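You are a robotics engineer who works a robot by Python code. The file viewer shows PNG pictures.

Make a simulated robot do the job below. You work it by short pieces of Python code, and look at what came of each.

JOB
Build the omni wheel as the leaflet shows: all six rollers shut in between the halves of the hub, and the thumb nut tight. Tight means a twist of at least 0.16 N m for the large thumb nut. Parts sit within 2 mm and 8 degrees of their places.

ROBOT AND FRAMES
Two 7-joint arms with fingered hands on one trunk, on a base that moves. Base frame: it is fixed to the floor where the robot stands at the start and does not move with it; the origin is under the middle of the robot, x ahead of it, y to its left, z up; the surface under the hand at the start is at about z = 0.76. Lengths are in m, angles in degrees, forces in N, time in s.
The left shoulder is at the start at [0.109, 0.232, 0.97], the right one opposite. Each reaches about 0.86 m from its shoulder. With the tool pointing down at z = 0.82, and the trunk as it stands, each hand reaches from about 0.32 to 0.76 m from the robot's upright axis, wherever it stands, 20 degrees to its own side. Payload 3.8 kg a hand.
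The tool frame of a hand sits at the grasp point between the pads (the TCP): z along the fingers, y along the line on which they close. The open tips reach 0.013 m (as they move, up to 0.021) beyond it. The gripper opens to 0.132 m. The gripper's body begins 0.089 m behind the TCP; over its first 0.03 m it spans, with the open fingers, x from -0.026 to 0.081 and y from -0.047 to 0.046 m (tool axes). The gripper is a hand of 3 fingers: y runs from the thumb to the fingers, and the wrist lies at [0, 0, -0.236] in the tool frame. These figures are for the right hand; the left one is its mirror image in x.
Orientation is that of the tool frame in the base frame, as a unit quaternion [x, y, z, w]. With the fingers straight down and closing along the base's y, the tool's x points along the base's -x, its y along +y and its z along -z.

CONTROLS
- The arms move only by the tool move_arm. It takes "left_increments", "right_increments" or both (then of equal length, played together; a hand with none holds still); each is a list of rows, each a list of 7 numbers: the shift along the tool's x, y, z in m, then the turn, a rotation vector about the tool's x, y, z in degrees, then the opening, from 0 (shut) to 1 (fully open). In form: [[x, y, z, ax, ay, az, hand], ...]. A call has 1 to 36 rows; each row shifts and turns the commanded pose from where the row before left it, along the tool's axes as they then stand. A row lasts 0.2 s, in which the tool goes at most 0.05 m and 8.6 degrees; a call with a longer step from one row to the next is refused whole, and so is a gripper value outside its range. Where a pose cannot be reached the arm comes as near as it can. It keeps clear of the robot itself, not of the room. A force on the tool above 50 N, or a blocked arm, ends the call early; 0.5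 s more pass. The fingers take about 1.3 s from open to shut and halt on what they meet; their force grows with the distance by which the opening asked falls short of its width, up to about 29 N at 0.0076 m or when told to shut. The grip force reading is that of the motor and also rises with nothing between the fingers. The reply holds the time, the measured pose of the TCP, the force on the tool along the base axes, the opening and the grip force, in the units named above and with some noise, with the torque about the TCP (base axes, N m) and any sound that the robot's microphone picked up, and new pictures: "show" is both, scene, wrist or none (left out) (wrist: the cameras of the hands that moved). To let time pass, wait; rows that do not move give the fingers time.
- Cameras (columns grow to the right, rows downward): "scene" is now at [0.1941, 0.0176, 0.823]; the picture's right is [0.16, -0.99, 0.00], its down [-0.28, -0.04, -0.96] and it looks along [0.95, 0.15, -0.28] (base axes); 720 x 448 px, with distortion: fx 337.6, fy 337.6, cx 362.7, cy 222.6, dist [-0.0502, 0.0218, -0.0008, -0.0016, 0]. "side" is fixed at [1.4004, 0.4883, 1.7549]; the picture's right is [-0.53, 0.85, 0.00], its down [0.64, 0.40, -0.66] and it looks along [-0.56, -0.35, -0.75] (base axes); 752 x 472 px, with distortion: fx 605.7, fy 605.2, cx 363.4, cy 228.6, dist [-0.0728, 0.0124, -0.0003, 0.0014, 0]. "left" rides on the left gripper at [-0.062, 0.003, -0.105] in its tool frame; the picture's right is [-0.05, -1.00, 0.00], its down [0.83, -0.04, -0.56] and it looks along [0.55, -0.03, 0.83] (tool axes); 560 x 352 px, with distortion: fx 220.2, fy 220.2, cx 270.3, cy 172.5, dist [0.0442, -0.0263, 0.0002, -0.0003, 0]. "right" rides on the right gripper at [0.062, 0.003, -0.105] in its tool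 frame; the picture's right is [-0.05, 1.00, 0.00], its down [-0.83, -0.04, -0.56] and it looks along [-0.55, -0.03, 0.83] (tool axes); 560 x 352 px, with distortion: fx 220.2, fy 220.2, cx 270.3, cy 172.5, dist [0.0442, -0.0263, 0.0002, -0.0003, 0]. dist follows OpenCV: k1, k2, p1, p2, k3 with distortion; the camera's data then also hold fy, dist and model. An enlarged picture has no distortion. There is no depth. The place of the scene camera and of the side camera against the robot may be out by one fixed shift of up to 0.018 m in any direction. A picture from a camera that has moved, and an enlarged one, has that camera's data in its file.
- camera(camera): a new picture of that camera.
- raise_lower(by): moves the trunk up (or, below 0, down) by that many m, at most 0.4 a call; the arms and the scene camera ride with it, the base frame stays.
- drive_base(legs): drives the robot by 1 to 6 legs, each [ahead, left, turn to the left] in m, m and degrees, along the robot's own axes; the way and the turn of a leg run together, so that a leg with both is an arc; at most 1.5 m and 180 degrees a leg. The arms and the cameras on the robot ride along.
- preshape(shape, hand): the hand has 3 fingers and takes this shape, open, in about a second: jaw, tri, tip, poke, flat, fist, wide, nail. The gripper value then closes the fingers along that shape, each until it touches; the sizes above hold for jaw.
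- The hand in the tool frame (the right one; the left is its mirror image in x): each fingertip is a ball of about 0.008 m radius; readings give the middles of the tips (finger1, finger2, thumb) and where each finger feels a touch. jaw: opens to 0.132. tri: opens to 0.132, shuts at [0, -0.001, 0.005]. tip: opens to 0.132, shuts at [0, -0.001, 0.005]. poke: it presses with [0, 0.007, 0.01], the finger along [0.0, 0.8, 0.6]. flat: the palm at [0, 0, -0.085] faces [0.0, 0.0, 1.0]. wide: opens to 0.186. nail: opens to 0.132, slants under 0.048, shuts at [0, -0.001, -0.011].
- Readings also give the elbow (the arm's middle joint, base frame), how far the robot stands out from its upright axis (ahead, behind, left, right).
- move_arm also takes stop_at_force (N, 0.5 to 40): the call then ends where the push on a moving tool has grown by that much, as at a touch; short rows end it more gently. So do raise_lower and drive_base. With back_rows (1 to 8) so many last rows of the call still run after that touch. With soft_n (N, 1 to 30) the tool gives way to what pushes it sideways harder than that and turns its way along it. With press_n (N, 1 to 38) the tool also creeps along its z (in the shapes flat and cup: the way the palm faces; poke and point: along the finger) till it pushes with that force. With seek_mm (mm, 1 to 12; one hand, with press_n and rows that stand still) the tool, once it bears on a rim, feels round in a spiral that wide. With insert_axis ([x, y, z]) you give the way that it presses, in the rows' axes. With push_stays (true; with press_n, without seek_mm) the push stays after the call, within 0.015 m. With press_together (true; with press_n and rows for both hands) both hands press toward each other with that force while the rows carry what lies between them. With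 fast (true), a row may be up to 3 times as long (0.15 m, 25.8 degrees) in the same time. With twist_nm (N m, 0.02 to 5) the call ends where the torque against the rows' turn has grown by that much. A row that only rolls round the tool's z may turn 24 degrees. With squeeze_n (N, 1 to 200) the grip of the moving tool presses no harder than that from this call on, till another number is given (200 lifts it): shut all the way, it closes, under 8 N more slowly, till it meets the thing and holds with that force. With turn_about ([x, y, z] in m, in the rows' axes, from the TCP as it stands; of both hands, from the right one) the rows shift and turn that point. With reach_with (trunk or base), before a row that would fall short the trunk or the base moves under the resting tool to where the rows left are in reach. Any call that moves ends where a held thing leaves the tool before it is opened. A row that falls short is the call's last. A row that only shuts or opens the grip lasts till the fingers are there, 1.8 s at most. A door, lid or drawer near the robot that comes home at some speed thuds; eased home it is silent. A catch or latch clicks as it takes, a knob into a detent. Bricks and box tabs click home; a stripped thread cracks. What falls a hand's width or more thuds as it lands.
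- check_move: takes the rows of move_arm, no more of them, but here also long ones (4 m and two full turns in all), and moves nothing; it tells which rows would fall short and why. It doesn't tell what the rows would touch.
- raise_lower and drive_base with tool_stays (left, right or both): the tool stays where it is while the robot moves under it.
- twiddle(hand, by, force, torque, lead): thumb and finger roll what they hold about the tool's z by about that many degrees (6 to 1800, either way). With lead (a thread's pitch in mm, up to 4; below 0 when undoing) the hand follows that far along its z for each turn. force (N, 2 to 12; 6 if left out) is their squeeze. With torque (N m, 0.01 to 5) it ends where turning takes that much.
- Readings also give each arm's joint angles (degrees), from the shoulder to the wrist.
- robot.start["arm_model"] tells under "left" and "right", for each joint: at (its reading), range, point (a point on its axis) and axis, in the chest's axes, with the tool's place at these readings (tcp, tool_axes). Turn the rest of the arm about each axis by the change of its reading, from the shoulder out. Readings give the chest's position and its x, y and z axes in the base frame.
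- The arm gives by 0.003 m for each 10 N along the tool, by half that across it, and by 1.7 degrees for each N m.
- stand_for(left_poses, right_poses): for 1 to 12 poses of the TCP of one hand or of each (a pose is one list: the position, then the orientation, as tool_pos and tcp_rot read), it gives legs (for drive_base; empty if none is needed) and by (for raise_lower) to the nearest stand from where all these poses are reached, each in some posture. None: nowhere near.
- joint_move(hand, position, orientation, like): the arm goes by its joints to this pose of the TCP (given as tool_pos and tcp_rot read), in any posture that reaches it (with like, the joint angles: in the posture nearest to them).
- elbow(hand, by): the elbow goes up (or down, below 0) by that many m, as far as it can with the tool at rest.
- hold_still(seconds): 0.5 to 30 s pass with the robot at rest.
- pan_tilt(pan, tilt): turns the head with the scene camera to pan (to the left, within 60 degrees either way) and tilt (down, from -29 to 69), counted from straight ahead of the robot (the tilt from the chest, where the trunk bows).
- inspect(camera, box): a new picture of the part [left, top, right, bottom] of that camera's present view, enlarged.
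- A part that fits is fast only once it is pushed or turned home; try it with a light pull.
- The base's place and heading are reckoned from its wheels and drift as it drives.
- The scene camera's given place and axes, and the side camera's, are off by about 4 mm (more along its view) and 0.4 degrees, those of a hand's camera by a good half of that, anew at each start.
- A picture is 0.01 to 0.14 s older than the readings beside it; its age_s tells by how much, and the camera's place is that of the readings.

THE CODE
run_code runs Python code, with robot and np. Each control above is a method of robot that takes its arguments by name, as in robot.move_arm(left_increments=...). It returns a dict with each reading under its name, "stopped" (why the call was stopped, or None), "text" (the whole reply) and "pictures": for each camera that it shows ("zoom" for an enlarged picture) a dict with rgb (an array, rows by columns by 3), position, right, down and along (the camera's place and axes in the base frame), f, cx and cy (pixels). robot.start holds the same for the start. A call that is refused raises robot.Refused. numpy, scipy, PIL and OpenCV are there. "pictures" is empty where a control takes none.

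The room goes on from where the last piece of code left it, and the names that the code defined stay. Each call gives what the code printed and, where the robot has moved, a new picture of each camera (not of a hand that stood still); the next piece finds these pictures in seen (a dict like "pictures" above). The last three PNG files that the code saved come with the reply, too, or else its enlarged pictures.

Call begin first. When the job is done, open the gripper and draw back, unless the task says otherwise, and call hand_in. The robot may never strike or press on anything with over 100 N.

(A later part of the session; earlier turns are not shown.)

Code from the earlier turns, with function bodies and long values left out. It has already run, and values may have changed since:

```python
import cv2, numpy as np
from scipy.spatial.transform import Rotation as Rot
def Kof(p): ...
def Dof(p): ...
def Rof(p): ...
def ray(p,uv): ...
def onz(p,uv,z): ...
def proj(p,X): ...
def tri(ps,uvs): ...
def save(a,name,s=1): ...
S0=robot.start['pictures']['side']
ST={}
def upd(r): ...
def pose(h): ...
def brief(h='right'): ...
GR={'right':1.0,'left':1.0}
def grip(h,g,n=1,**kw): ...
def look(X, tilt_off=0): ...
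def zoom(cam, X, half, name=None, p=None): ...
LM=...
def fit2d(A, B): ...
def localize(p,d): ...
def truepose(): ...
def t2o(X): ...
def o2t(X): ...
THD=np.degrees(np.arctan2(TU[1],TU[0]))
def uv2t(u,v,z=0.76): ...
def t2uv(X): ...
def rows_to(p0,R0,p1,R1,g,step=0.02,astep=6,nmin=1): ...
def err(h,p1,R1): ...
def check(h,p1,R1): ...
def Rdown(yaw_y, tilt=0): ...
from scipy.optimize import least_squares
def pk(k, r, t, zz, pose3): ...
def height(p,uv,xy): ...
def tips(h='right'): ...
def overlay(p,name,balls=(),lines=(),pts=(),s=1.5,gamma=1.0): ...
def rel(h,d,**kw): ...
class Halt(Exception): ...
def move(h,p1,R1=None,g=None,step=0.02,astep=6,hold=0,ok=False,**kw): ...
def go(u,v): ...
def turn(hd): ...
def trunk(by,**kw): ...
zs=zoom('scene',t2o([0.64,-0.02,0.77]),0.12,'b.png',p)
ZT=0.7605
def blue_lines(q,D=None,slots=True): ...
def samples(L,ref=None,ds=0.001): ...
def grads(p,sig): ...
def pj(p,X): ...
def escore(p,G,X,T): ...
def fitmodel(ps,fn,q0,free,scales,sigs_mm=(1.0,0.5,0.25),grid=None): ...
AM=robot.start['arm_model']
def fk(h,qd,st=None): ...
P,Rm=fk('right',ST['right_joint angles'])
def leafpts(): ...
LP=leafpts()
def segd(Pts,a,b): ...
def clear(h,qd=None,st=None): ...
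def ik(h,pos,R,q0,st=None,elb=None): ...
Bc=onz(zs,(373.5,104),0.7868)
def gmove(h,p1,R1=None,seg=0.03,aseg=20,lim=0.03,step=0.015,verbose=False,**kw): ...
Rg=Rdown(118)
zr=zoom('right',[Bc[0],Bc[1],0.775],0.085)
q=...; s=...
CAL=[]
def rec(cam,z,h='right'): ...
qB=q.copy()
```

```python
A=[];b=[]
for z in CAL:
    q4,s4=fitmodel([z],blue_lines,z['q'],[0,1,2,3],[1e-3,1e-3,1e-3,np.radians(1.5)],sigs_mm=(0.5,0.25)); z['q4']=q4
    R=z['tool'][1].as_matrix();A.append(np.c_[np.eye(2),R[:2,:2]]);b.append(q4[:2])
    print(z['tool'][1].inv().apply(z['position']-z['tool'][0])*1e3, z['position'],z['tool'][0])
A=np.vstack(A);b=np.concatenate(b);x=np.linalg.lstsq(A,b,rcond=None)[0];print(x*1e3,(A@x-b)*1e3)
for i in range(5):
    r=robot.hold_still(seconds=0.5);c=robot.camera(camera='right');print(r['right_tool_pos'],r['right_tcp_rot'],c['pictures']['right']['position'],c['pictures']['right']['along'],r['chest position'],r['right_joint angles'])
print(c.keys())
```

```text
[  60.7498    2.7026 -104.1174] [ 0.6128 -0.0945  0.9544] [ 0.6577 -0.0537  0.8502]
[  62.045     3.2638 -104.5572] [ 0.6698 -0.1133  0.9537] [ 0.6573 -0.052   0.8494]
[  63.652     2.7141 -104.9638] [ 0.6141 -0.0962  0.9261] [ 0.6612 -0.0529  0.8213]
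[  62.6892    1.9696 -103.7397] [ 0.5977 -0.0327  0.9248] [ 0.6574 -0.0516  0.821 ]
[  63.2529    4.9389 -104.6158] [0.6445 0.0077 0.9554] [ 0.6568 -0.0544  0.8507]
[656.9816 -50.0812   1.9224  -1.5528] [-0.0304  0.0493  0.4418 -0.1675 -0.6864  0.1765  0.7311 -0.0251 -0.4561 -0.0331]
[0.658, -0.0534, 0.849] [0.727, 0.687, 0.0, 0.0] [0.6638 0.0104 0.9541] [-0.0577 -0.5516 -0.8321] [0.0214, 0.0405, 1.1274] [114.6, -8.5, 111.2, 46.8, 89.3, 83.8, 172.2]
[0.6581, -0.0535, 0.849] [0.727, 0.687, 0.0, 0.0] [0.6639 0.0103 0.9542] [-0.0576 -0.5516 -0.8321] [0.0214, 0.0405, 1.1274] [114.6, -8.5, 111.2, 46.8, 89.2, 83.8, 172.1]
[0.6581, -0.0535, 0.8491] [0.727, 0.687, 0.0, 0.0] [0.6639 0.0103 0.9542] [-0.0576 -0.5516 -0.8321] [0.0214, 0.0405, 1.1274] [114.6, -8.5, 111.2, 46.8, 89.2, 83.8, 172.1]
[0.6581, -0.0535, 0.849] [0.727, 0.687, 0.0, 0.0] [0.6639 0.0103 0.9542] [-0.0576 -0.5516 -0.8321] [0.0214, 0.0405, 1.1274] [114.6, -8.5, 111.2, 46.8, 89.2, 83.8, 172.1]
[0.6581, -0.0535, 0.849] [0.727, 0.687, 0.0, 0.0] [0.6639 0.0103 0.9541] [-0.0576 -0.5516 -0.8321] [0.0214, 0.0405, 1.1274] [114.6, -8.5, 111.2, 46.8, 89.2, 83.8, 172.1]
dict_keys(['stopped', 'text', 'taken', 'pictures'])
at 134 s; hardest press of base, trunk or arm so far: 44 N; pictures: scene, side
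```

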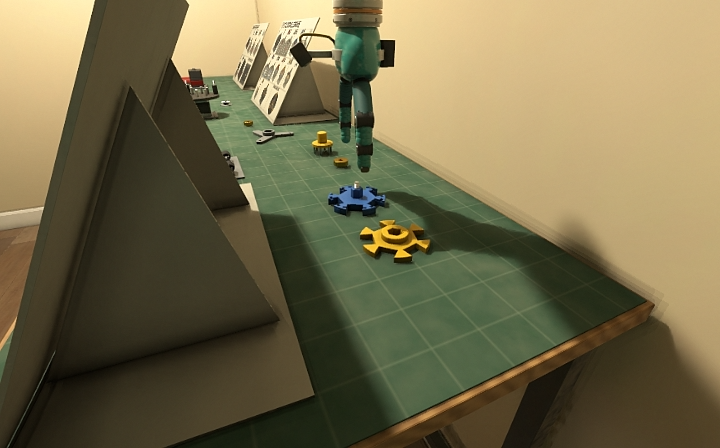

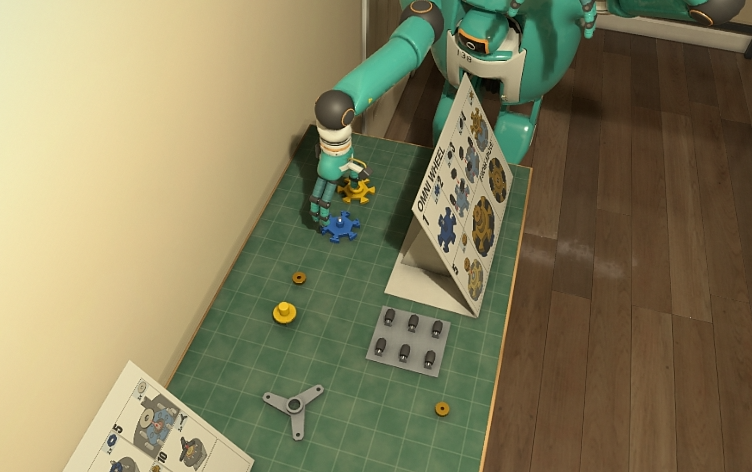

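```python
gmove('right',[qB[0],qB[1],0.85],Rdown(75),aseg=30)
for d in [(0,0,0),(0.005,0,0),(-0.005,0,0),(0,0.005,0),(0,-0.005,0),(0,0,0.005),(0,0,-0.005),(0.001,0,0),(-0.001,0,0)]:
    r=upd(robot.move_arm(right_increments=[[*d,0,0,0,GR['right']]])); pa=pose('right')[0]
    upd(robot.hold_still(seconds=0.5))
    z=zoom('right',[qB[0],qB[1],0.775],0.08)
    q4,s4=fitmodel([z],blue_lines,CAL[3]['q4'],[0,1,2,3],[1e-3,1e-3,1e-3,np.radians(1.5)],sigs_mm=(0.7,0.25))
    print(d,pa*1e3,pose('right')[0]*1e3,'cam',z['position']*1e3,z['along'],'hub',(q4[:3]*1e3).round(2), 'fk',(fk('right',ST['right_joint angles'])[0][7]*1e3).round(1))
```

```text
min clearance 0.085
(0, 0, 0) [657.3 -52.7 849. ] [657.2 -52.6 849. ] cam [599.1 -34.2 953.6] [ 0.5263 -0.1695 -0.8332] hub [654.86 -51.21 762.51] fk [658.1 -52.8 848.3]
(0.005, 0, 0) [654.3 -50.2 849.2] [654.4 -50.5 849.2] cam [595.  -34.2 953.9] [ 0.5265 -0.1691 -0.8332] hub [654.67 -52.73 762.89] fk [653.8 -50.7 848.1]
(-0.005, 0, 0) [658.4 -52.4 849.6] [658.5 -52.5 849.5] cam [598.8 -33.2 954.2] [ 0.5261 -0.1722 -0.8328] hub [654.21 -50.43 763.2 ] fk [658.6 -53.1 848.6]
(0, 0.005, 0) [658.9 -48.7 848.6] [658.9 -48.4 848.7] cam [601.1 -29.5 954.5] [ 0.5255 -0.1698 -0.8336] hub [654.98 -51.19 763.05] fk [659.8 -47.9 848.9]
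(0, -0.005, 0) [658.  -52.2 849.5] [658.3 -52.6 849.5] cam [598.2 -34.9 953.9] [ 0.5249 -0.1697 -0.8341] hub [653.4  -52.24 762.6 ] fk [658.1 -52.  848.7]
(0, 0, 0.005) [658.7 -52.9 844.9] [658.7 -53.  845. ] cam [598.9 -33.4 949.4] [ 0.5258 -0.1702 -0.8334] hub [654.27 -50.64 763.2 ] fk [658.1 -51.9 843.2]
(0, 0, -0.005) [658.1 -53.5 849.5] [658.1 -53.4 849.3] cam [598.6 -35.2 954. ] [ 0.5254 -0.1705 -0.8336] hub [653.87 -52.62 762.91] fk [658.1 -52.1 848.7]
(0.001, 0, 0) [656.2 -51.9 848.7] [656.2 -51.9 848.8] cam [598.7 -35.  954.9] [ 0.5253 -0.1715 -0.8334] hub [654.92 -52.89 763.82] fk [657.2 -51.8 848.9]
(-0.001, 0, 0) [657.7 -52.2 850. ] [657.7 -52.3 849.9] cam [598.7 -35.1 954. ] [ 0.5251 -0.1698 -0.8339] hub [653.97 -52.24 762.87] fk [658.1 -52.1 848.7]
at 147 s; hardest press of base, trunk or arm so far: 44 N; pictures: scene, right, side, 197_zoom.png, 201_zoom.png, 205_zoom.png
```

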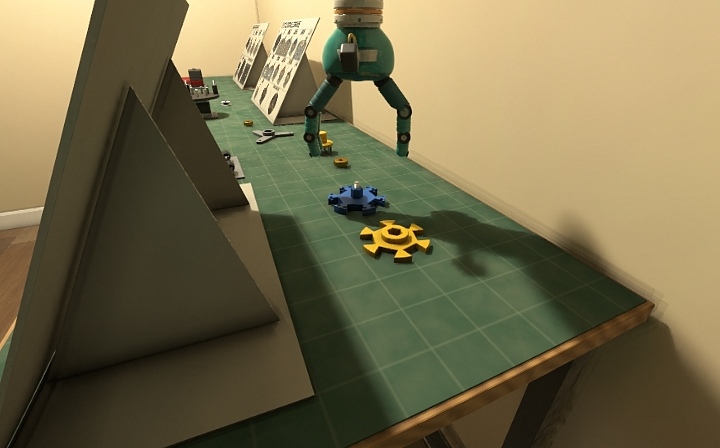

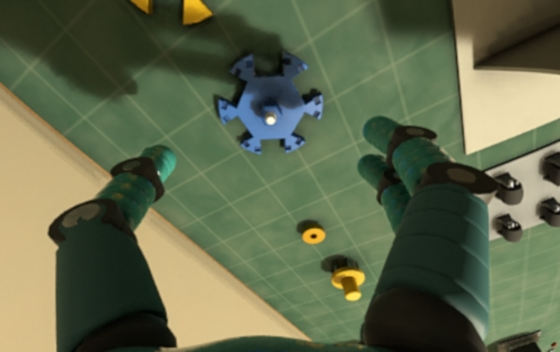

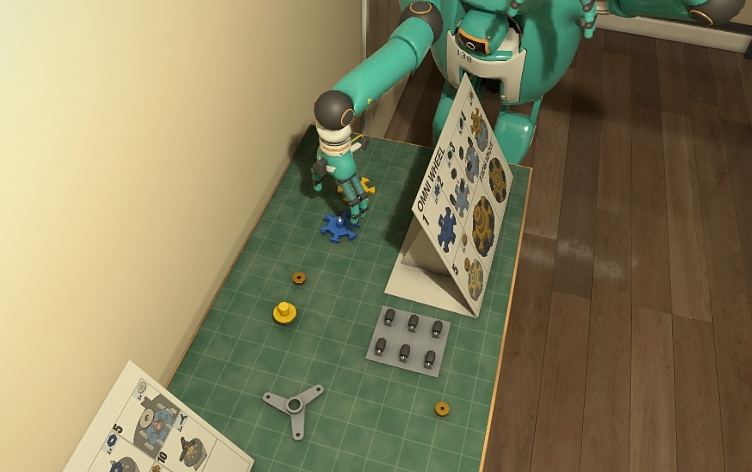

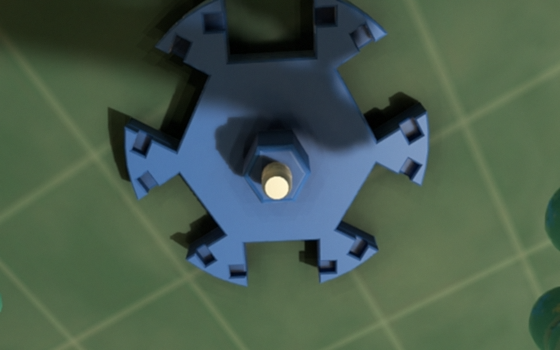

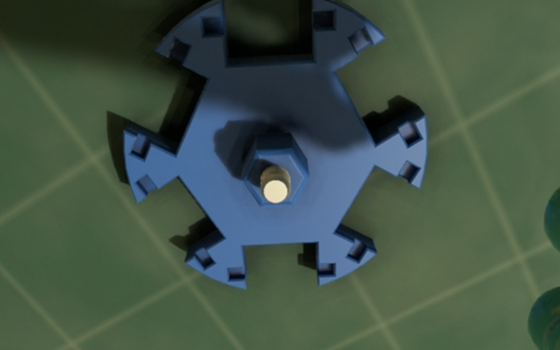

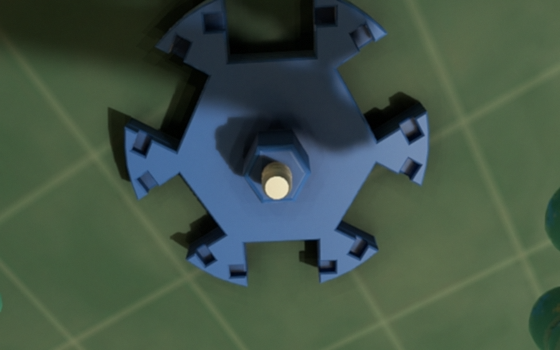

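```python
CMD={}
def mpose(h): return np.array(ST[h+'_tool_pos'],float), Rot.from_quat(ST[h+'_tcp_rot'])
def pose(h): return CMD[h] if CMD.get(h) is not None else mpose(h)
def apply_rows(p,R,rows):
    for r in rows: p=p+R.apply(r[:3]); R=R*Rot.from_rotvec(np.radians(r[3:6]))
    return p,R
def anchor(h,n=6,d=0.0006):
    # mean of readings over tiny up-and-back steps
    Ps=[];Rs=[];p,R=mpose(h);up=R.inv().apply([0,0,d])
    for i in range(n):
        s=1 if i%2==0 else -1
        upd(robot.move_arm(**{h+'_increments':[[*map(float,s*up),0,0,0,GR[h]],[0,0,0,0,0,0,GR[h]]]}))
        p,R=mpose(h);Ps.append(p-[0,0,d if s>0 else 0]);Rs.append(R.as_quat())
    CMD[h]=(np.mean(Ps,0),Rot.from_quat(Rs).mean())
def move(h,p1,R1=None,g=None,step=0.02,astep=6,hold=0,ok=False,**kw):
    p0,R0=pose(h)
    if R1 is None: R1=R0
    if g is not None: GR[h]=g
    rows=rows_to(p0,R0,p1,R1,GR[h],step,astep)+[[0,0,0,0,0,0,GR[h]]]*hold
    for i in range(0,len(rows),36):
        r=upd(robot.move_arm(**{h+'_increments':rows[i:i+36]},**kw))
        if r['stopped']:
            print('STOPPED',r['stopped']); CMD[h]=None
            if not ok: brief(h); raise Halt(r['stopped'])
            return r
    if CMD.get(h) is not None:
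        CMD[h]=(np.array(p1,float),R1)
        e=np.linalg.norm(mpose(h)[0]-p1)
        if e>0.004: print('pose differs from command by %.1f mm'%(e*1e3),(mpose(h)[0]-p1)*1e3)
    return r
def brief(h='right'):
    p,R=mpose(h)
    print(h,'t',ST['time_s'],'pos',p,'cmd',None if CMD.get(h) is None else CMD[h][0],'z',R.as_matrix()[:,2].round(3),'yaw_y %.1f'%np.degrees(np.arctan2(*R.as_matrix()[[1,0],1])),'F',ST[h+'_ft_force'],'M',ST[h+'_moment'],'w',ST[h+'_width'],'g',ST[h+'_grip_force'],'stop',ST['stopped'])
def trunk(by,**kw):
    CMD.clear(); r=upd(robot.raise_lower(by=by,**kw))
    if r['stopped']: raise Halt(r['stopped'])
    return r
def drive(legs):
    CMD.clear(); r=upd(robot.drive_base(legs=legs)); print('drive',r['stopped'],t2uv(truepose()[0]),truepose()[1])
    if r['stopped']: raise Halt(r['stopped'])
    return r
def go(u,v):
    p,hd=truepose(); d=uv2t(u,v)[:2]-p; c,s=np.cos(np.radians(hd)),np.sin(np.radians(hd))
    return drive([[float(c*d[0]+s*d[1]),float(-s*d[0]+c*d[1]),0]])
def turn(hd): return drive([[0,0,float(hd-truepose()[1])]])
anchor('right'); brief()
grip('right',0.76,2); print(ST['right_fingertips'])
Rg=Rdown(75); Hc=np.array([0.6567,-0.0502])
gmove('right',[*Hc,0.783],Rg); brief()
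r=move('right',[*Hc,0.770],Rg,step=0.0007,stop_at_force=2.5,ok=True); brief(); print(ST['right_fingertips'],clear('right'))
zs=zoom('scene',[*Hc,0.77],0.085,'a.png')
zr=zoom('right',[*Hc,0.77],0.085,'b.png')
```

```text
right t 150.4 pos [ 0.6571 -0.0522  0.85  ] cmd [ 0.6572 -0.0522  0.8498] z [-0.004  0.003 -1.   ] yaw_y 74.9 F [-0.5, -0.3, -0.4] M [0.05, 0.01, -0.01] w 0.1053 g 0.1 stop None
[[0.0118, 0.0567, 0.0053], [-0.0113, 0.0574, 0.0052], [-0.0006, -0.0584, 0.0039]]
min clearance 0.077
right t 153.9 pos [ 0.6587 -0.0503  0.7831] cmd [ 0.6567 -0.0502  0.783 ] z [ 0.004 -0.001 -1.   ] yaw_y 74.9 F [0.6, -1.1, -1.1] M [-0.01, 0.0, 0.01] w 0.0993 g 0.1 stop None
STOPPED stopped in row 17 (right hand): the force on the tool changed by as much as was asked; the commanded pose now lies on the row's line, as far along as the tool got
right t 157.8 pos [ 0.6585 -0.0511  0.7735] cmd None z [ 0.004  0.001 -1.   ] yaw_y 74.9 F [0.5, -0.5, 1.2] M [0.03, 0.03, 0.03] w 0.0994 g 0.0 stop stopped in row 17 (right hand): the force on the tool changed by as much as was asked; the commanded pose now lies on the row's line, as far along as the tool got
[[0.0117, 0.0576, 0.0055], [-0.0124, 0.0574, 0.0045], [0.0002, -0.0592, 0.0042]] (np.float64(0.07919574620738024), np.float64(0.12667498426395224))
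at 158 s; hardest press of base, trunk or arm so far: 44 N; pictures: scene, right, side, a.png, b.png
```

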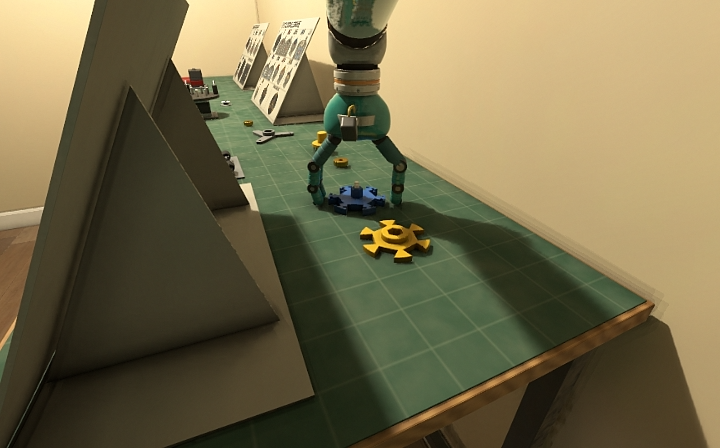

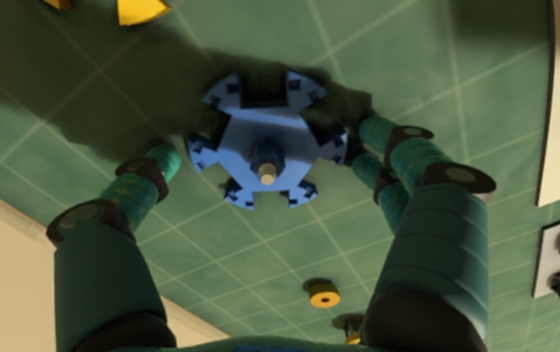

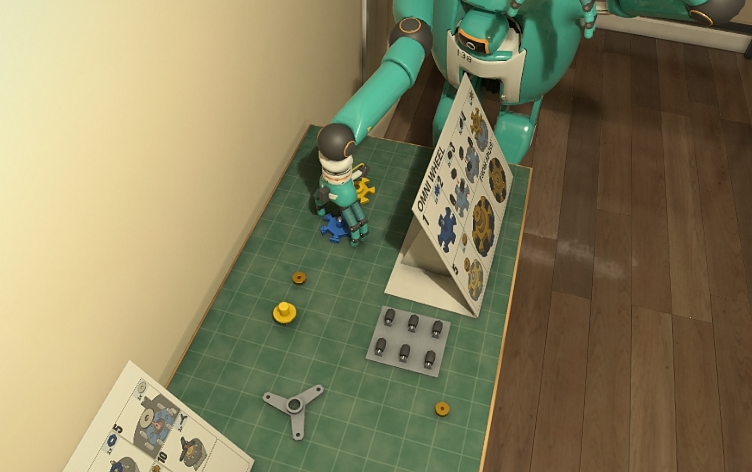

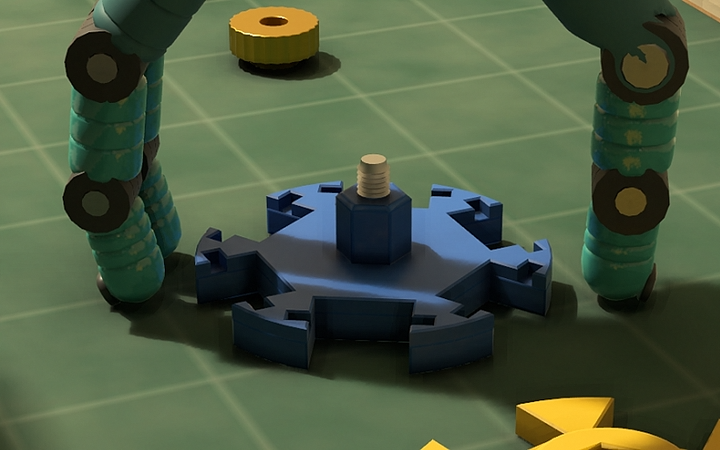

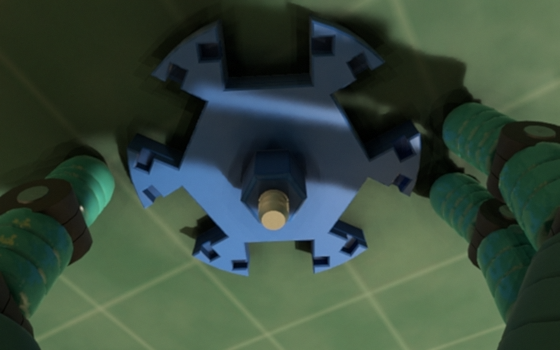

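```python
def touch(h='right'): return ST.get(h+'_touch')
def upd(r):
    for h in('left','right'):
        if h+'_tool_pos' in r: ST.pop(h+'_touch',None)
    for k,v in r.items():
        if k not in('pictures','text'): ST[k]=v
    return r
def fing(h='right'): print('  w',ST[h+'_width'],'g',ST[h+'_grip_force'],'tips',(np.array(ST[h+'_fingertips'])*1e3).round(1).tolist(),'touch',touch(h))
rel('right',[0,0,0.0004])
grip('right',0.5,1,squeeze_n=10); grip('right',0.5,3); fing()
rel('right',[0,0,0.006],step=0.002); fing()
z1=zoom('right',[*Hc,0.775],0.085)
for i in range(3): upd(robot.hold_still(seconds=5)); fing()
z2=zoom('right',[*Hc,0.775],0.085)
save(np.hstack([z1['rgb'],z2['rgb']]),'b.png'); brief()
zs=zoom('scene',[*Hc,0.775],0.085,'a.png')
```

```text
w 0.0794 g 9.3 tips [[11.6, 48.8, 4.8], [-11.4, 46.6, 5.1], [-0.4, -50.3, 4.0]] touch [[0.0099, 0.0429, 0.0052], [-0.009, 0.0445, 0.0083], [0.0012, -0.0439, 0.0038]]
  w 0.0798 g 10.7 tips [[11.6, 48.8, 4.8], [-11.4, 46.6, 5.1], [-0.4, -50.3, 4.0]] touch [[0.0098, 0.0421, 0.0056], [-0.0076, 0.0419, 0.0055], [0.0001, -0.0444, 0.0035]]
  w 0.0798 g 10.4 tips [[11.6, 48.8, 4.8], [-11.4, 46.6, 5.1], [-0.4, -50.3, 4.0]] touch [[0.0103, 0.0432, 0.0047], [-0.0082, 0.0427, 0.0054], [0.0011, -0.0443, 0.0042]]
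  w 0.0798 g 9.5 tips [[11.6, 48.8, 4.8], [-11.4, 46.6, 5.1], [-0.4, -50.3, 4.0]] touch [[0.0104, 0.0422, 0.0044], [-0.0074, 0.0414, 0.0053], [0.0013, -0.0437, 0.0039]]
  w 0.0808 g 10.0 tips [[12.7, 48.1, 6.2], [-11.4, 46.6, 5.1], [-0.4, -50.3, 4.0]] touch [[0.01, 0.0424, 0.0062], [-0.0083, 0.0419, 0.0059], [0.0008, -0.0437, 0.0047]]
right t 176.4 pos [ 0.6583 -0.0515  0.7796] cmd None z [ 0.004 -0.001 -1.   ] yaw_y 74.9 F [0.0, -0.6, -0.7] M [-0.03, 0.0, -0.01] w 0.0808 g 10.0 stop None
at 176 s; hardest press of base, trunk or arm so far: 44 N; pictures: scene, right, side, b.png, a.png
```

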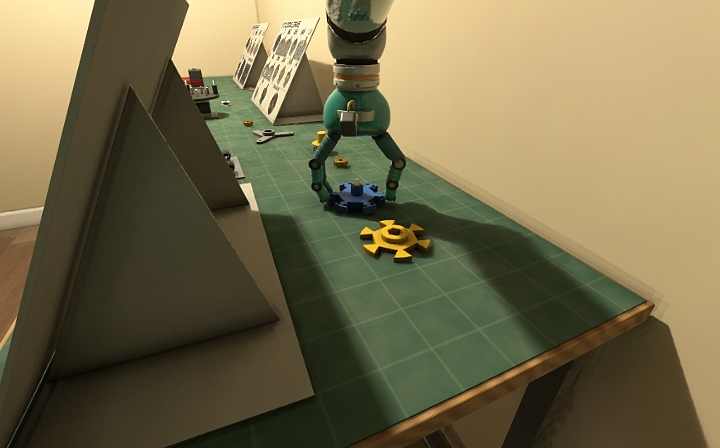

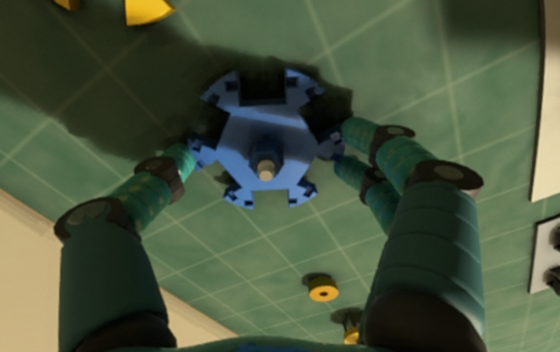

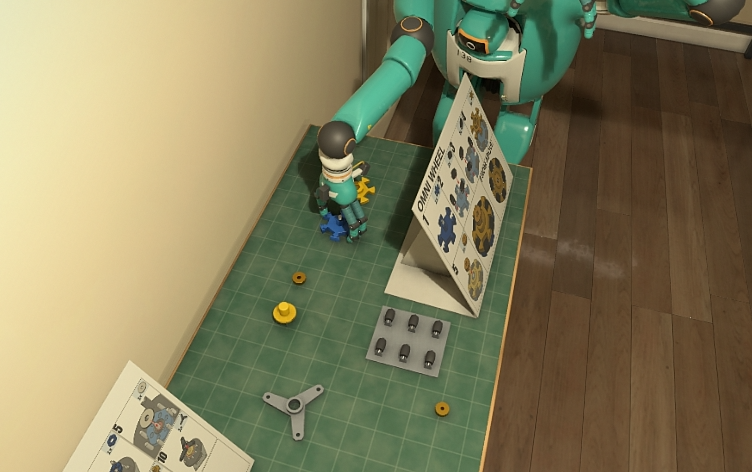

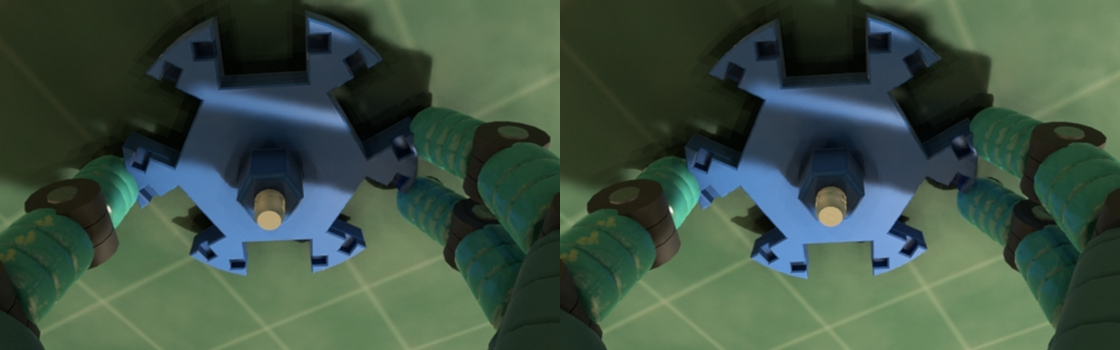

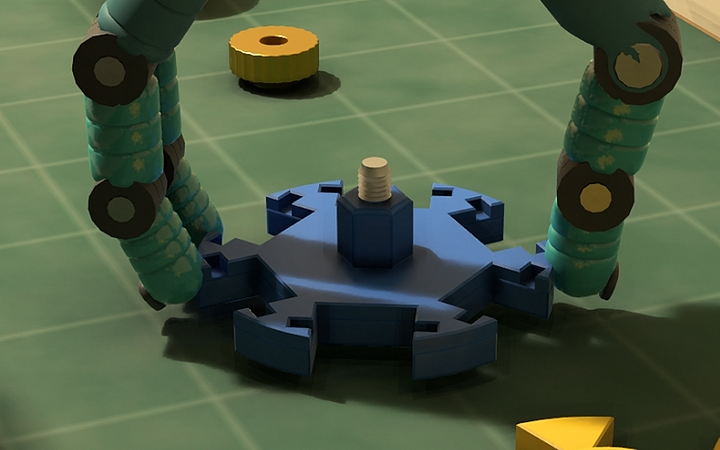

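```python
MOUNT={'right':dict(p=np.array([0.062,0.003,-0.105]),R=None)}
Rs=[Rot.from_matrix(z['tool'][1].as_matrix().T@Rof(z)) for z in CAL]
MOUNT['right']['R']=Rot.concatenate(Rs).mean(); print(MOUNT['right']['R'].as_matrix().T)
MOUNT['right']['p']=MOUNT['right']['p']+[-0.0019,0.0016,0.0023]
def intool(z,h='right'):
    z=dict(z);M=MOUNT[h]['R'].as_matrix();z.update(position=MOUNT[h]['p'],right=M[:,0],down=M[:,1],along=M[:,2]);return z
FLIP=Rot.from_euler('y',180,degrees=True)
def six(fn):
    L0=fn([0,0,0,0])
    def f(q):
        R=Rot.from_rotvec([q[3],q[4],0])*FLIP*Rot.from_euler('z',q[5])
        return [R.apply(l)+q[:3] for l in L0]
    return f
blue6=six(blue_lines)
def wz(box,h='right'): return robot.inspect(camera=h,box=box)['pictures']['zoom']
SC6=[1e-3]*3+[np.radians(1.5)]*3
def held_blue(q0,z=None,grid=None):
    z=intool(z or wz([150,60,390,210]))
    q,s=fitmodel([z],blue6,q0,range(6),SC6,sigs_mm=(1,0.5,0.25,0.25),grid=grid)
    print('t',ST['time_s'],'hub in hand',(q[:3]*1e3).round(2),np.degrees(q[3:]).round(2),'s %.2f'%s,'w',ST['right_width']);return q,z
qh,z=held_blue([0,-0.001,0.013,0,0,0],z1)
qh,z=held_blue(qh,z2)
for i in range(2):
    upd(robot.hold_still(seconds=10)); qh,z=held_blue(qh)
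rel('right',[0,0,0.004],step=0.004)
for i in range(2):
    r=upd(robot.move_arm(right_increments=[[0,s*0.008,s*-0.004,0,0,0,GR['right']] for s in(1,-1)*6])); print(r['stopped']); qh,z=held_blue(qh)
overlay(z,'a.png',lines=blue6(qh),s=2); fing()
```

```text
[[-0.0508  0.9987  0.0004]
 [-0.8296 -0.042  -0.5567]
 [-0.556  -0.0286  0.8307]]
t 176.4 hub in hand [ 1.93 -0.36 14.62] [-0.63  0.75  0.68] s 0.72 w 0.0808
t 176.4 hub in hand [ 1.63 -0.31 14.89] [-0.04 -1.68  0.62] s 0.74 w 0.0808
t 186.4 hub in hand [ 1.61 -0.31 14.88] [ 0.03 -1.71  0.65] s 0.73 w 0.0808
t 196.4 hub in hand [ 1.85 -0.43 14.73] [-0.57  0.24  0.72] s 0.73 w 0.0799
None
t 200.0 hub in hand [ 1.84 -0.45 14.84] [-0.4   0.2   0.69] s 0.71 w 0.0798
None
t 202.8 hub in hand [ 1.88 -0.45 14.82] [-0.43  0.19  0.73] s 0.71 w 0.0798
  w 0.0798 g 10.2 tips [[11.8, 47.5, 4.5], [-11.4, 46.6, 5.1], [-0.4, -50.3, 4.0]] touch [[0.0103, 0.0426, 0.0044], [-0.0085, 0.0426, 0.005], [0.0007, -0.0431, 0.004]]
at 203 s; hardest press of base, trunk or arm so far: 44 N; pictures: scene, right, side, a.png
```

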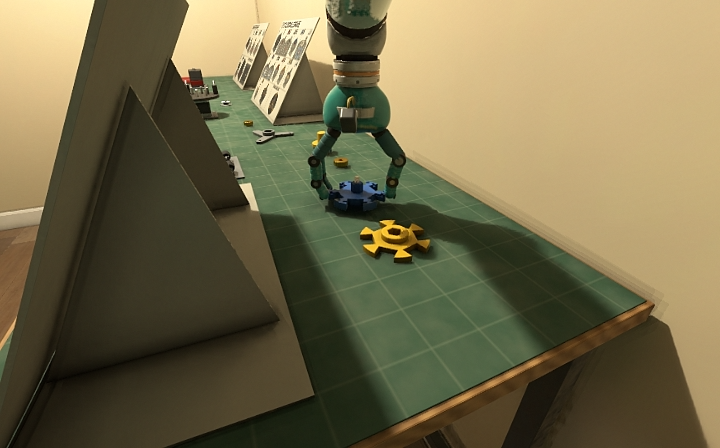

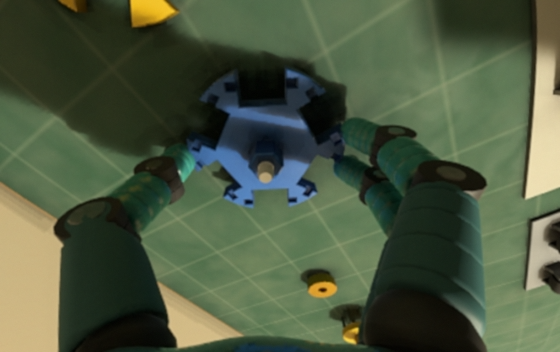

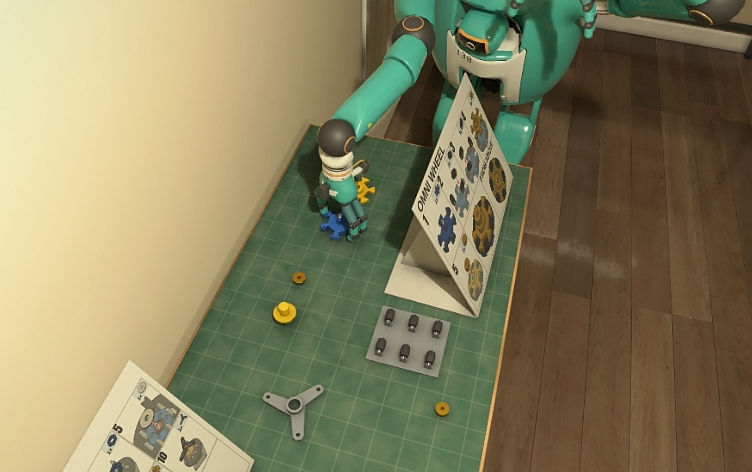

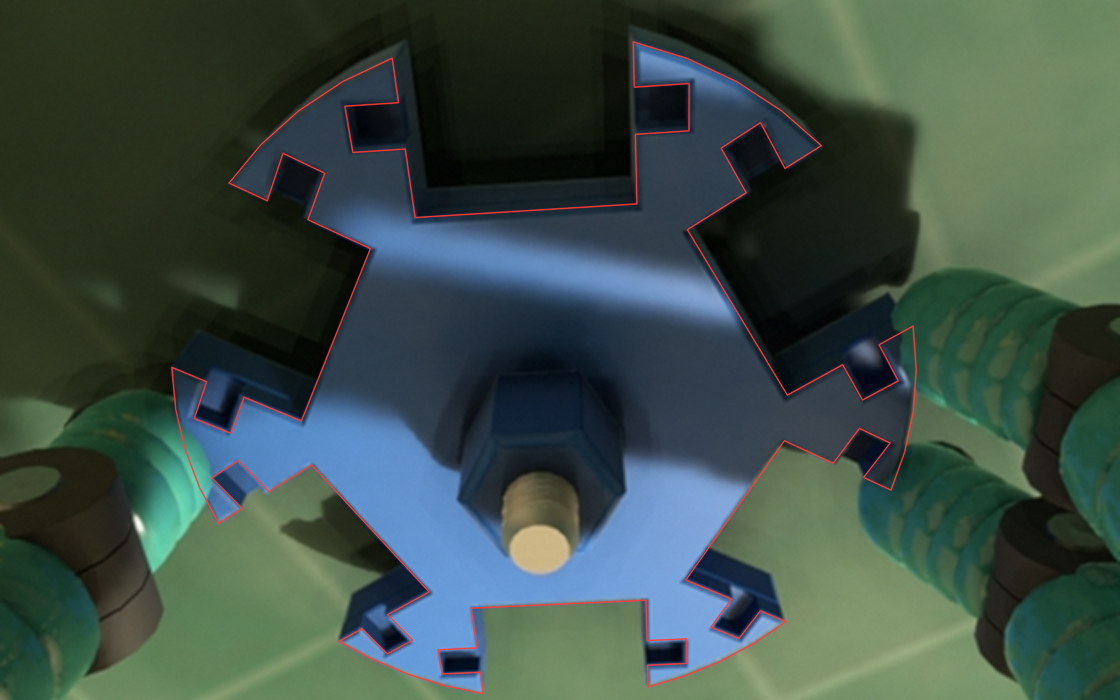

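```python
p,R=pose('right')
gmove('right',p+[0,0,0.05],R,step=0.008); qh,z=held_blue(qh)
trunk(0.05); print(clear('right'))
p,R=pose('right')
gmove('right',p+[-0.02,-0.005,0.06],R,step=0.008); qh,z=held_blue(qh); brief()
print(ST['right_joint angles'],ST['left_tool_pos'])
```

```text
min clearance 0.077
t 205.1 hub in hand [ 1.88 -0.45 14.9 ] [-0.14  0.27  0.64] s 0.68 w 0.0798
(np.float64(0.1425082144425379), np.float64(0.12771039152992647))
min clearance 0.128
t 209.2 hub in hand [ 1.85 -0.45 14.95] [-0.19  0.09  0.71] s 0.68 w 0.0798
right t 209.2 pos [ 0.6354 -0.0562  0.9276] cmd None z [ 0.001 -0.008 -1.   ] yaw_y 74.9 F [-0.1, -0.2, -0.9] M [-0.01, 0.0, -0.05] w 0.0798 g 9.7 stop None
[110.8, -10.1, 109.9, 47.1, 89.3, 87.8, 94.2] [0.3226, 0.2234, 1.2187]
at 209 s; hardest press of base, trunk or arm so far: 44 N; pictures: scene, right, left, side, 249_zoom.png, 254_zoom.png
```

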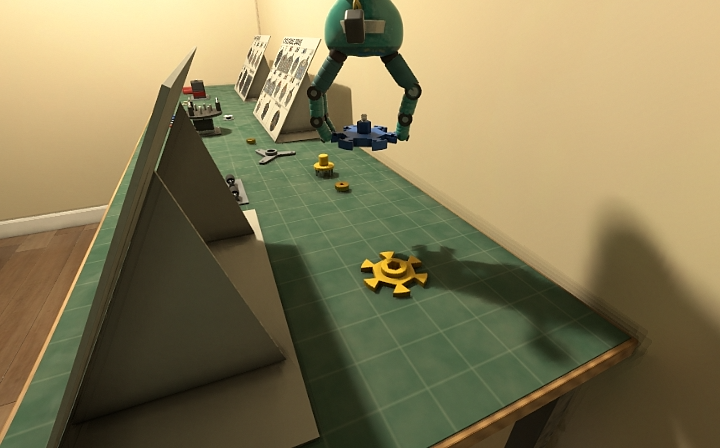

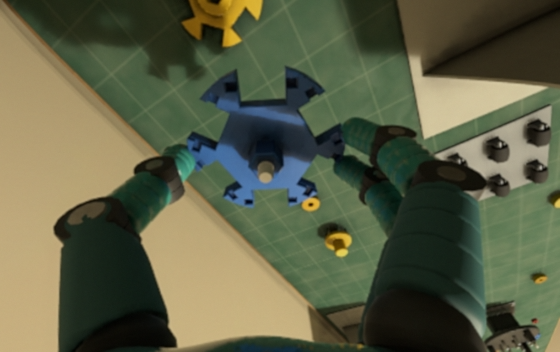

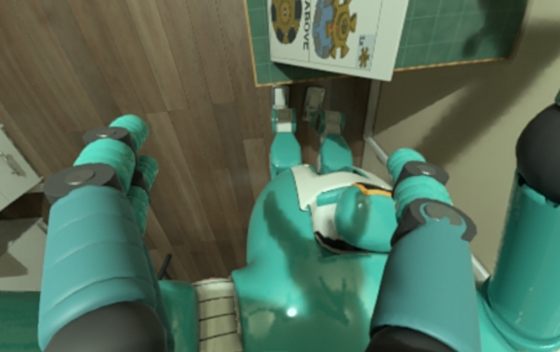

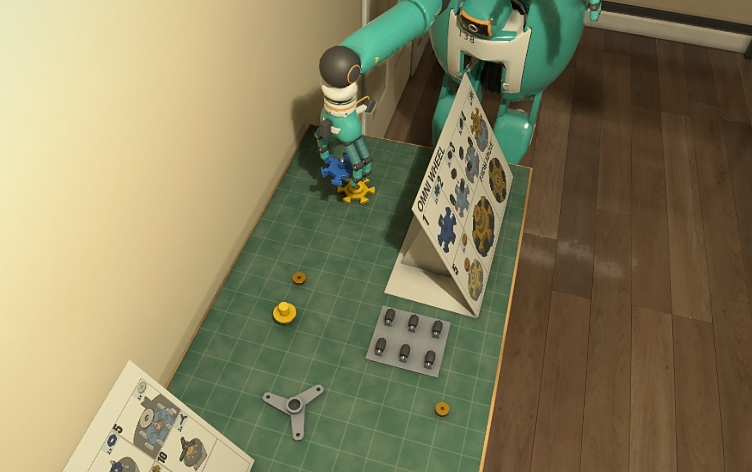

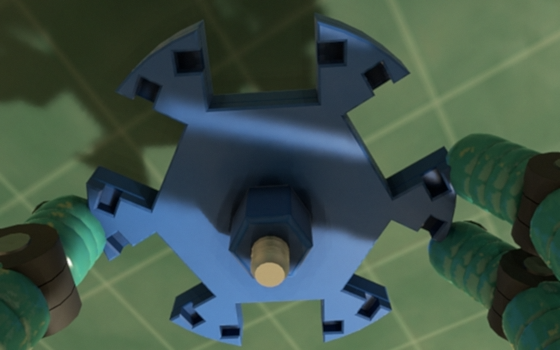

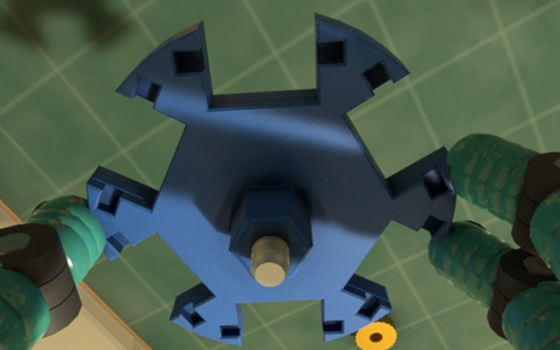

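```python
p,R=pose('right')
gmove('right',[p[0]-0.02,p[1],1.0],R,step=0.01)
gmove('right',[p[0]-0.12,p[1]-0.03,1.10],R,step=0.01); qh,z=held_blue(qh); print(ST['right_joint angles'],t2uv(o2t(ST['right_elbow'])))
go(-0.45,-0.13); qh,z=held_blue(qh)
go(-0.40,0.62); qh,z=held_blue(qh)
r=upd(robot.pan_tilt(pan=-40,tilt=22))
```

```text
min clearance 0.132
min clearance 0.128
t 217.4 hub in hand [ 1.92 -0.44 14.99] [-0.38  0.18  0.81] s 0.69 w 0.0796
[139.8, -19.2, 119.9, 85.5, 73.2, 97.7, 72.9] [-0.0442 -0.2052  1.2904]
drive None [-0.4527 -0.1271  0.    ] 5.189719163401267
t 219.4 hub in hand [ 1.9  -0.44 15.01] [-0.31  0.13  0.79] s 0.68 w 0.0796
drive None [-0.3902  0.6114  0.    ] 3.889719163401267
t 226.3 hub in hand [ 1.56 -0.61 15.22] [0.25 0.19 0.66] s 0.79 w 0.0796
at 228 s; hardest press of base, trunk or arm so far: 44 N; pictures: scene, right, left, side, 264_zoom.png, 266_zoom.png, 268_zoom.png
```

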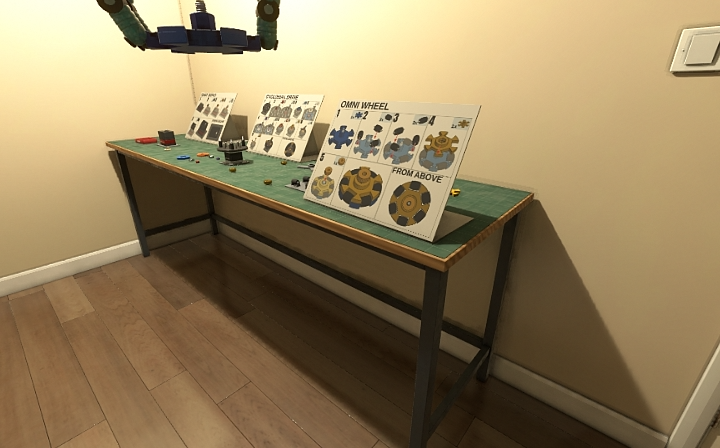

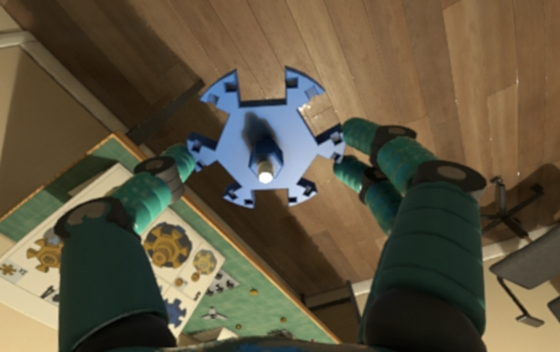

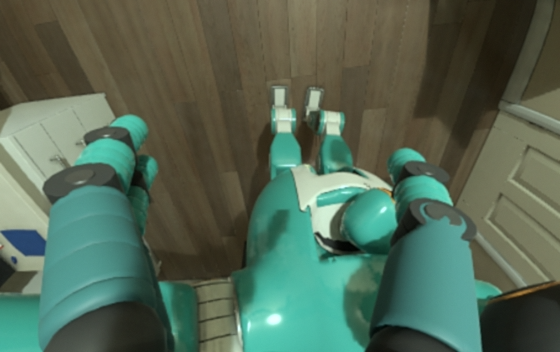

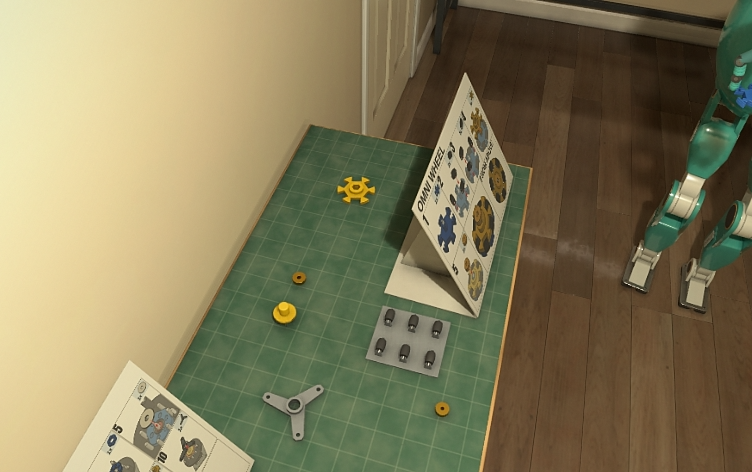

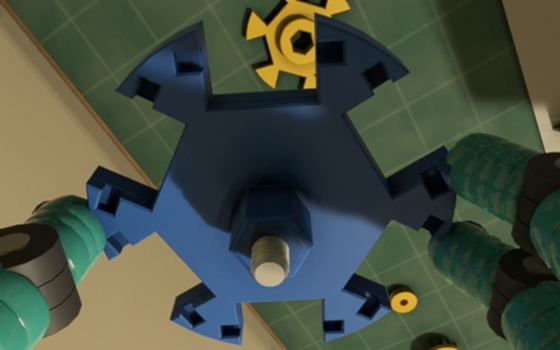

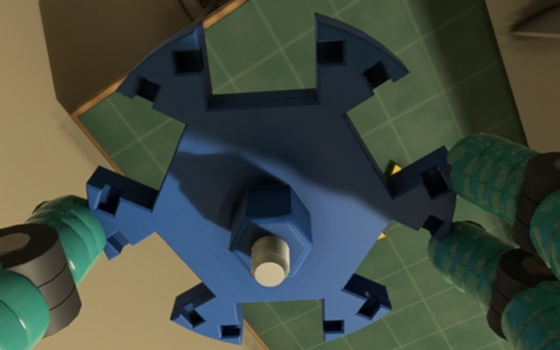

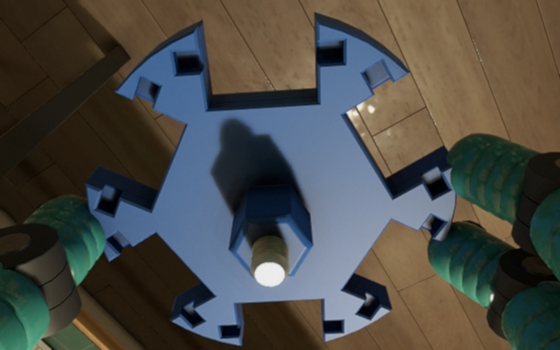

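```python
def hz(p):
    p=dict(p);p['position']=p['position']+[0,0,0.009];return p
localize(hz(seen['scene']),{'lb_far':(304,198),'lb_near':(432,243),'tabB':(444,260),'tabA':(533,194),'nut2':(268,183)})
print(t2uv(truepose()[0]))
go(0.5,0.62); qh,z=held_blue(qh)
turn(THD-90); qh,z=held_blue(qh)
go(0.8,0.55)
r=upd(robot.pan_tilt(pan=0,tilt=30))
```

```text
drift 5.143755449406813 [ 0.0334 -0.0086] res 0.01931481288139336 true pose [-0.3168  0.7154] 7.9437554494068126
[-0.4546  0.5888  0.    ]
drive None [0.4775 0.6251 0.    ] 6.843755449406813
t 232.6 hub in hand [ 1.91 -0.56 14.92] [-0.03 -0.03  0.74] s 0.71 w 0.0796
drive None [0.4818 0.6275 0.    ] -77.15624455059319
t 236.3 hub in hand [ 1.91 -0.45 14.92] [-0.1   0.46  0.75] s 0.70 w 0.0796
drive None [0.7989 0.5458 0.    ] -77.2562445505932
at 242 s; hardest press of base, trunk or arm so far: 44 N; pictures: scene, right, left, side, 272_zoom.png, 274_zoom.png
```

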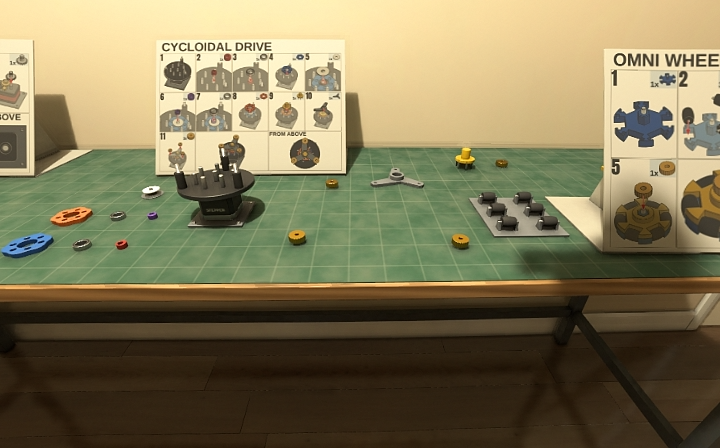

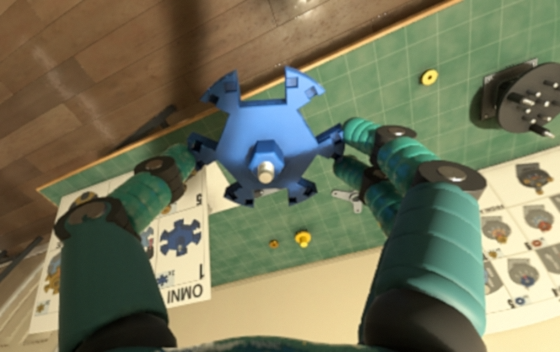

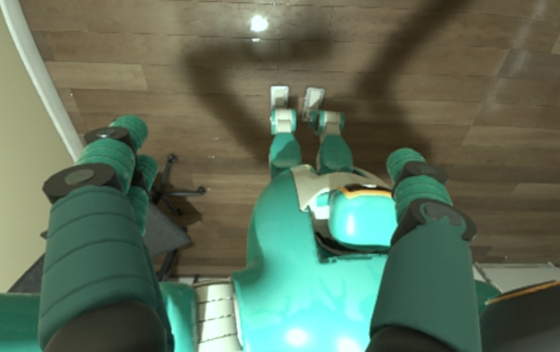

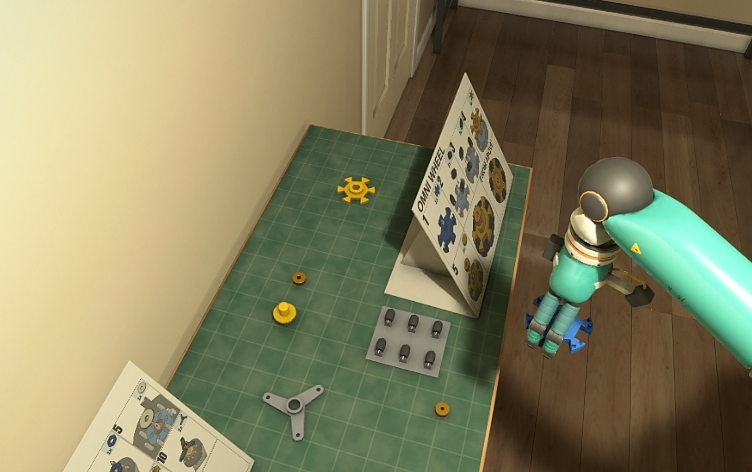

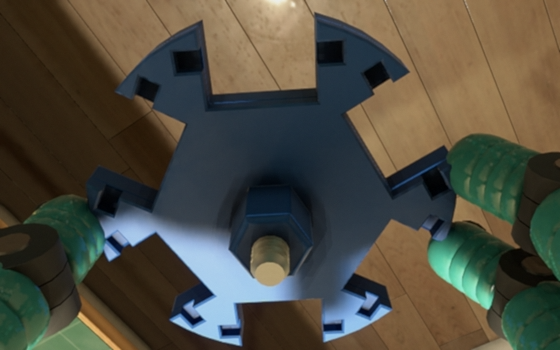

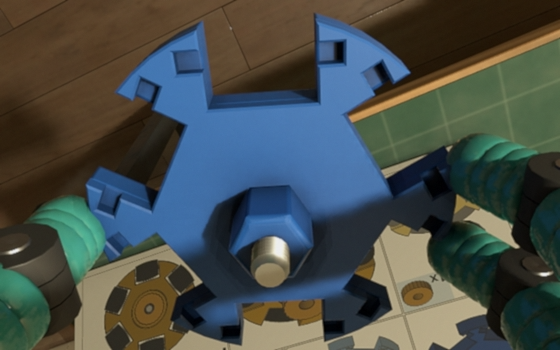

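```python
LM['nut1']=(*onz(S0,(299,276.5),0.772)[:2],0.772);LM['nut2']=(*onz(S0,(442.3,408.5),0.769)[:2],0.769);LM['star']=(*onz(S0,(294,404),0.775)[:2],0.775)
LM['tray2']=(*onz(S0,(451,320),0.762)[:2],0.762);LM['tray3']=(*onz(S0,(438,376),0.762)[:2],0.762)
p=hz(seen['scene'])
localize(p,{'lb_far':(603,252),'nut1':(502,161),'nut2':(460.5,238),'tray2':(569,235),'tray3':(493,235),'star':(395,171)})
for n,uv,zz in [('nut3',(297,235),.769),('nut4',(332,181),.769),('cyc',(256,178),.80),('cycb',(245,226),.76),('s1',(373,184),.765),('s2',(422,184),.765),('cl',(346,175),.76),('edge',(360,283),.76)]: print(n,t2uv(o2t(onz(p,uv,zz))))
for k in('nut1','nut2','star','tray2','tray3'):print(k,t2uv(LM[k]))
print(t2uv(truepose()[0]),t2uv(o2t(ST['right_tool_pos'])),t2uv(o2t(ST['left_tool_pos'])),t2uv(o2t(ST['left_elbow'])))
```

```text
drift 7.707191091351345 [ 0.094  -0.0358] res 0.009109359938059947 true pose [0.9173 1.0182] -74.79280890864865
nut3 [ 0.9105 -0.0939  0.769 ]
nut4 [ 0.873  -0.3017  0.769 ]
cyc [ 1.0083 -0.2437  0.8   ]
cycb [ 1.0036 -0.1362  0.76  ]
s1 [ 0.7894 -0.2953  0.765 ]
s2 [ 0.6894 -0.2952  0.765 ]
cl [ 0.8468 -0.3566  0.76  ]
edge [0.8151 0.0068 0.76  ]
nut1 [ 0.4764 -0.4203  0.772 ]
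nut2 [ 0.6706 -0.0848  0.769 ]
star [ 0.7384 -0.3317  0.775 ]
tray2 [ 0.4841 -0.1061  0.762 ]
tray3 [ 0.6081 -0.1052  0.762 ]
[0.8156 0.5523 0.    ] [0.6497 0.0456 1.0998] [0.9726 0.2152 1.2181] [1.2297 0.2776 1.3212]
at 242 s; hardest press of base, trunk or arm so far: 44 N; pictures: none, as the robot has not moved
```

```python
go(0.82,0.29); qh,z=held_blue(qh)
W=t2o(uv2t(0.78,-0.17)); HD=ST['robot x, y, heading'][2]; print(W,HD)
p,R=pose('right')
gmove('right',[W[0],W[1],1.0],R,step=0.01); print(ST['right_joint angles'],t2uv(o2t(ST['right_elbow'])))
gmove('right',[W[0],W[1],0.82],R,step=0.01); print(ST['right_joint angles'],t2uv(o2t(ST['right_elbow'])))
qh,z=held_blue(qh)
p=look(W)
```

```text
drive None [0.8147 0.2923 0.    ] -75.29280890864865
t 244.0 hub in hand [ 2.07 -0.39 14.7 ] [0.62 0.6  0.67] s 0.58 w 0.0795
[1.0189 0.2134 0.76  ] -83.0
Traceback (most recent call last):
  File "code36", line 5, in <module>
    gmove('right',[W[0],W[1],1.0],R,step=0.01); print(ST['right_joint angles'],t2uv(o2t(ST['right_elbow'])))
    ~~~~~^^^^^^^^^^^^^^^^^^^^^^^^^^^^^^^^^^^^^
  File "code25", line 10, in gmove
    if (cp<lim and cp<c0) or e>3: raise Halt(f'predicted clearance {cp:.3f} ik err {e:.1f} at step {i}/{n}')
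                                  ^^^^^^^^^^^^^^^^^^^^^^^^^^^^^^^^^^^^^^^^^^^^^^^^^^^^^^^^^^^^^^^^^^^^^^^^^^
Halt: predicted clearance 0.255 ik err 9.5 at step 4/6
at 247 s; hardest press of base, trunk or arm so far: 44 N; pictures: scene, right, left, side, 279_zoom.png
```

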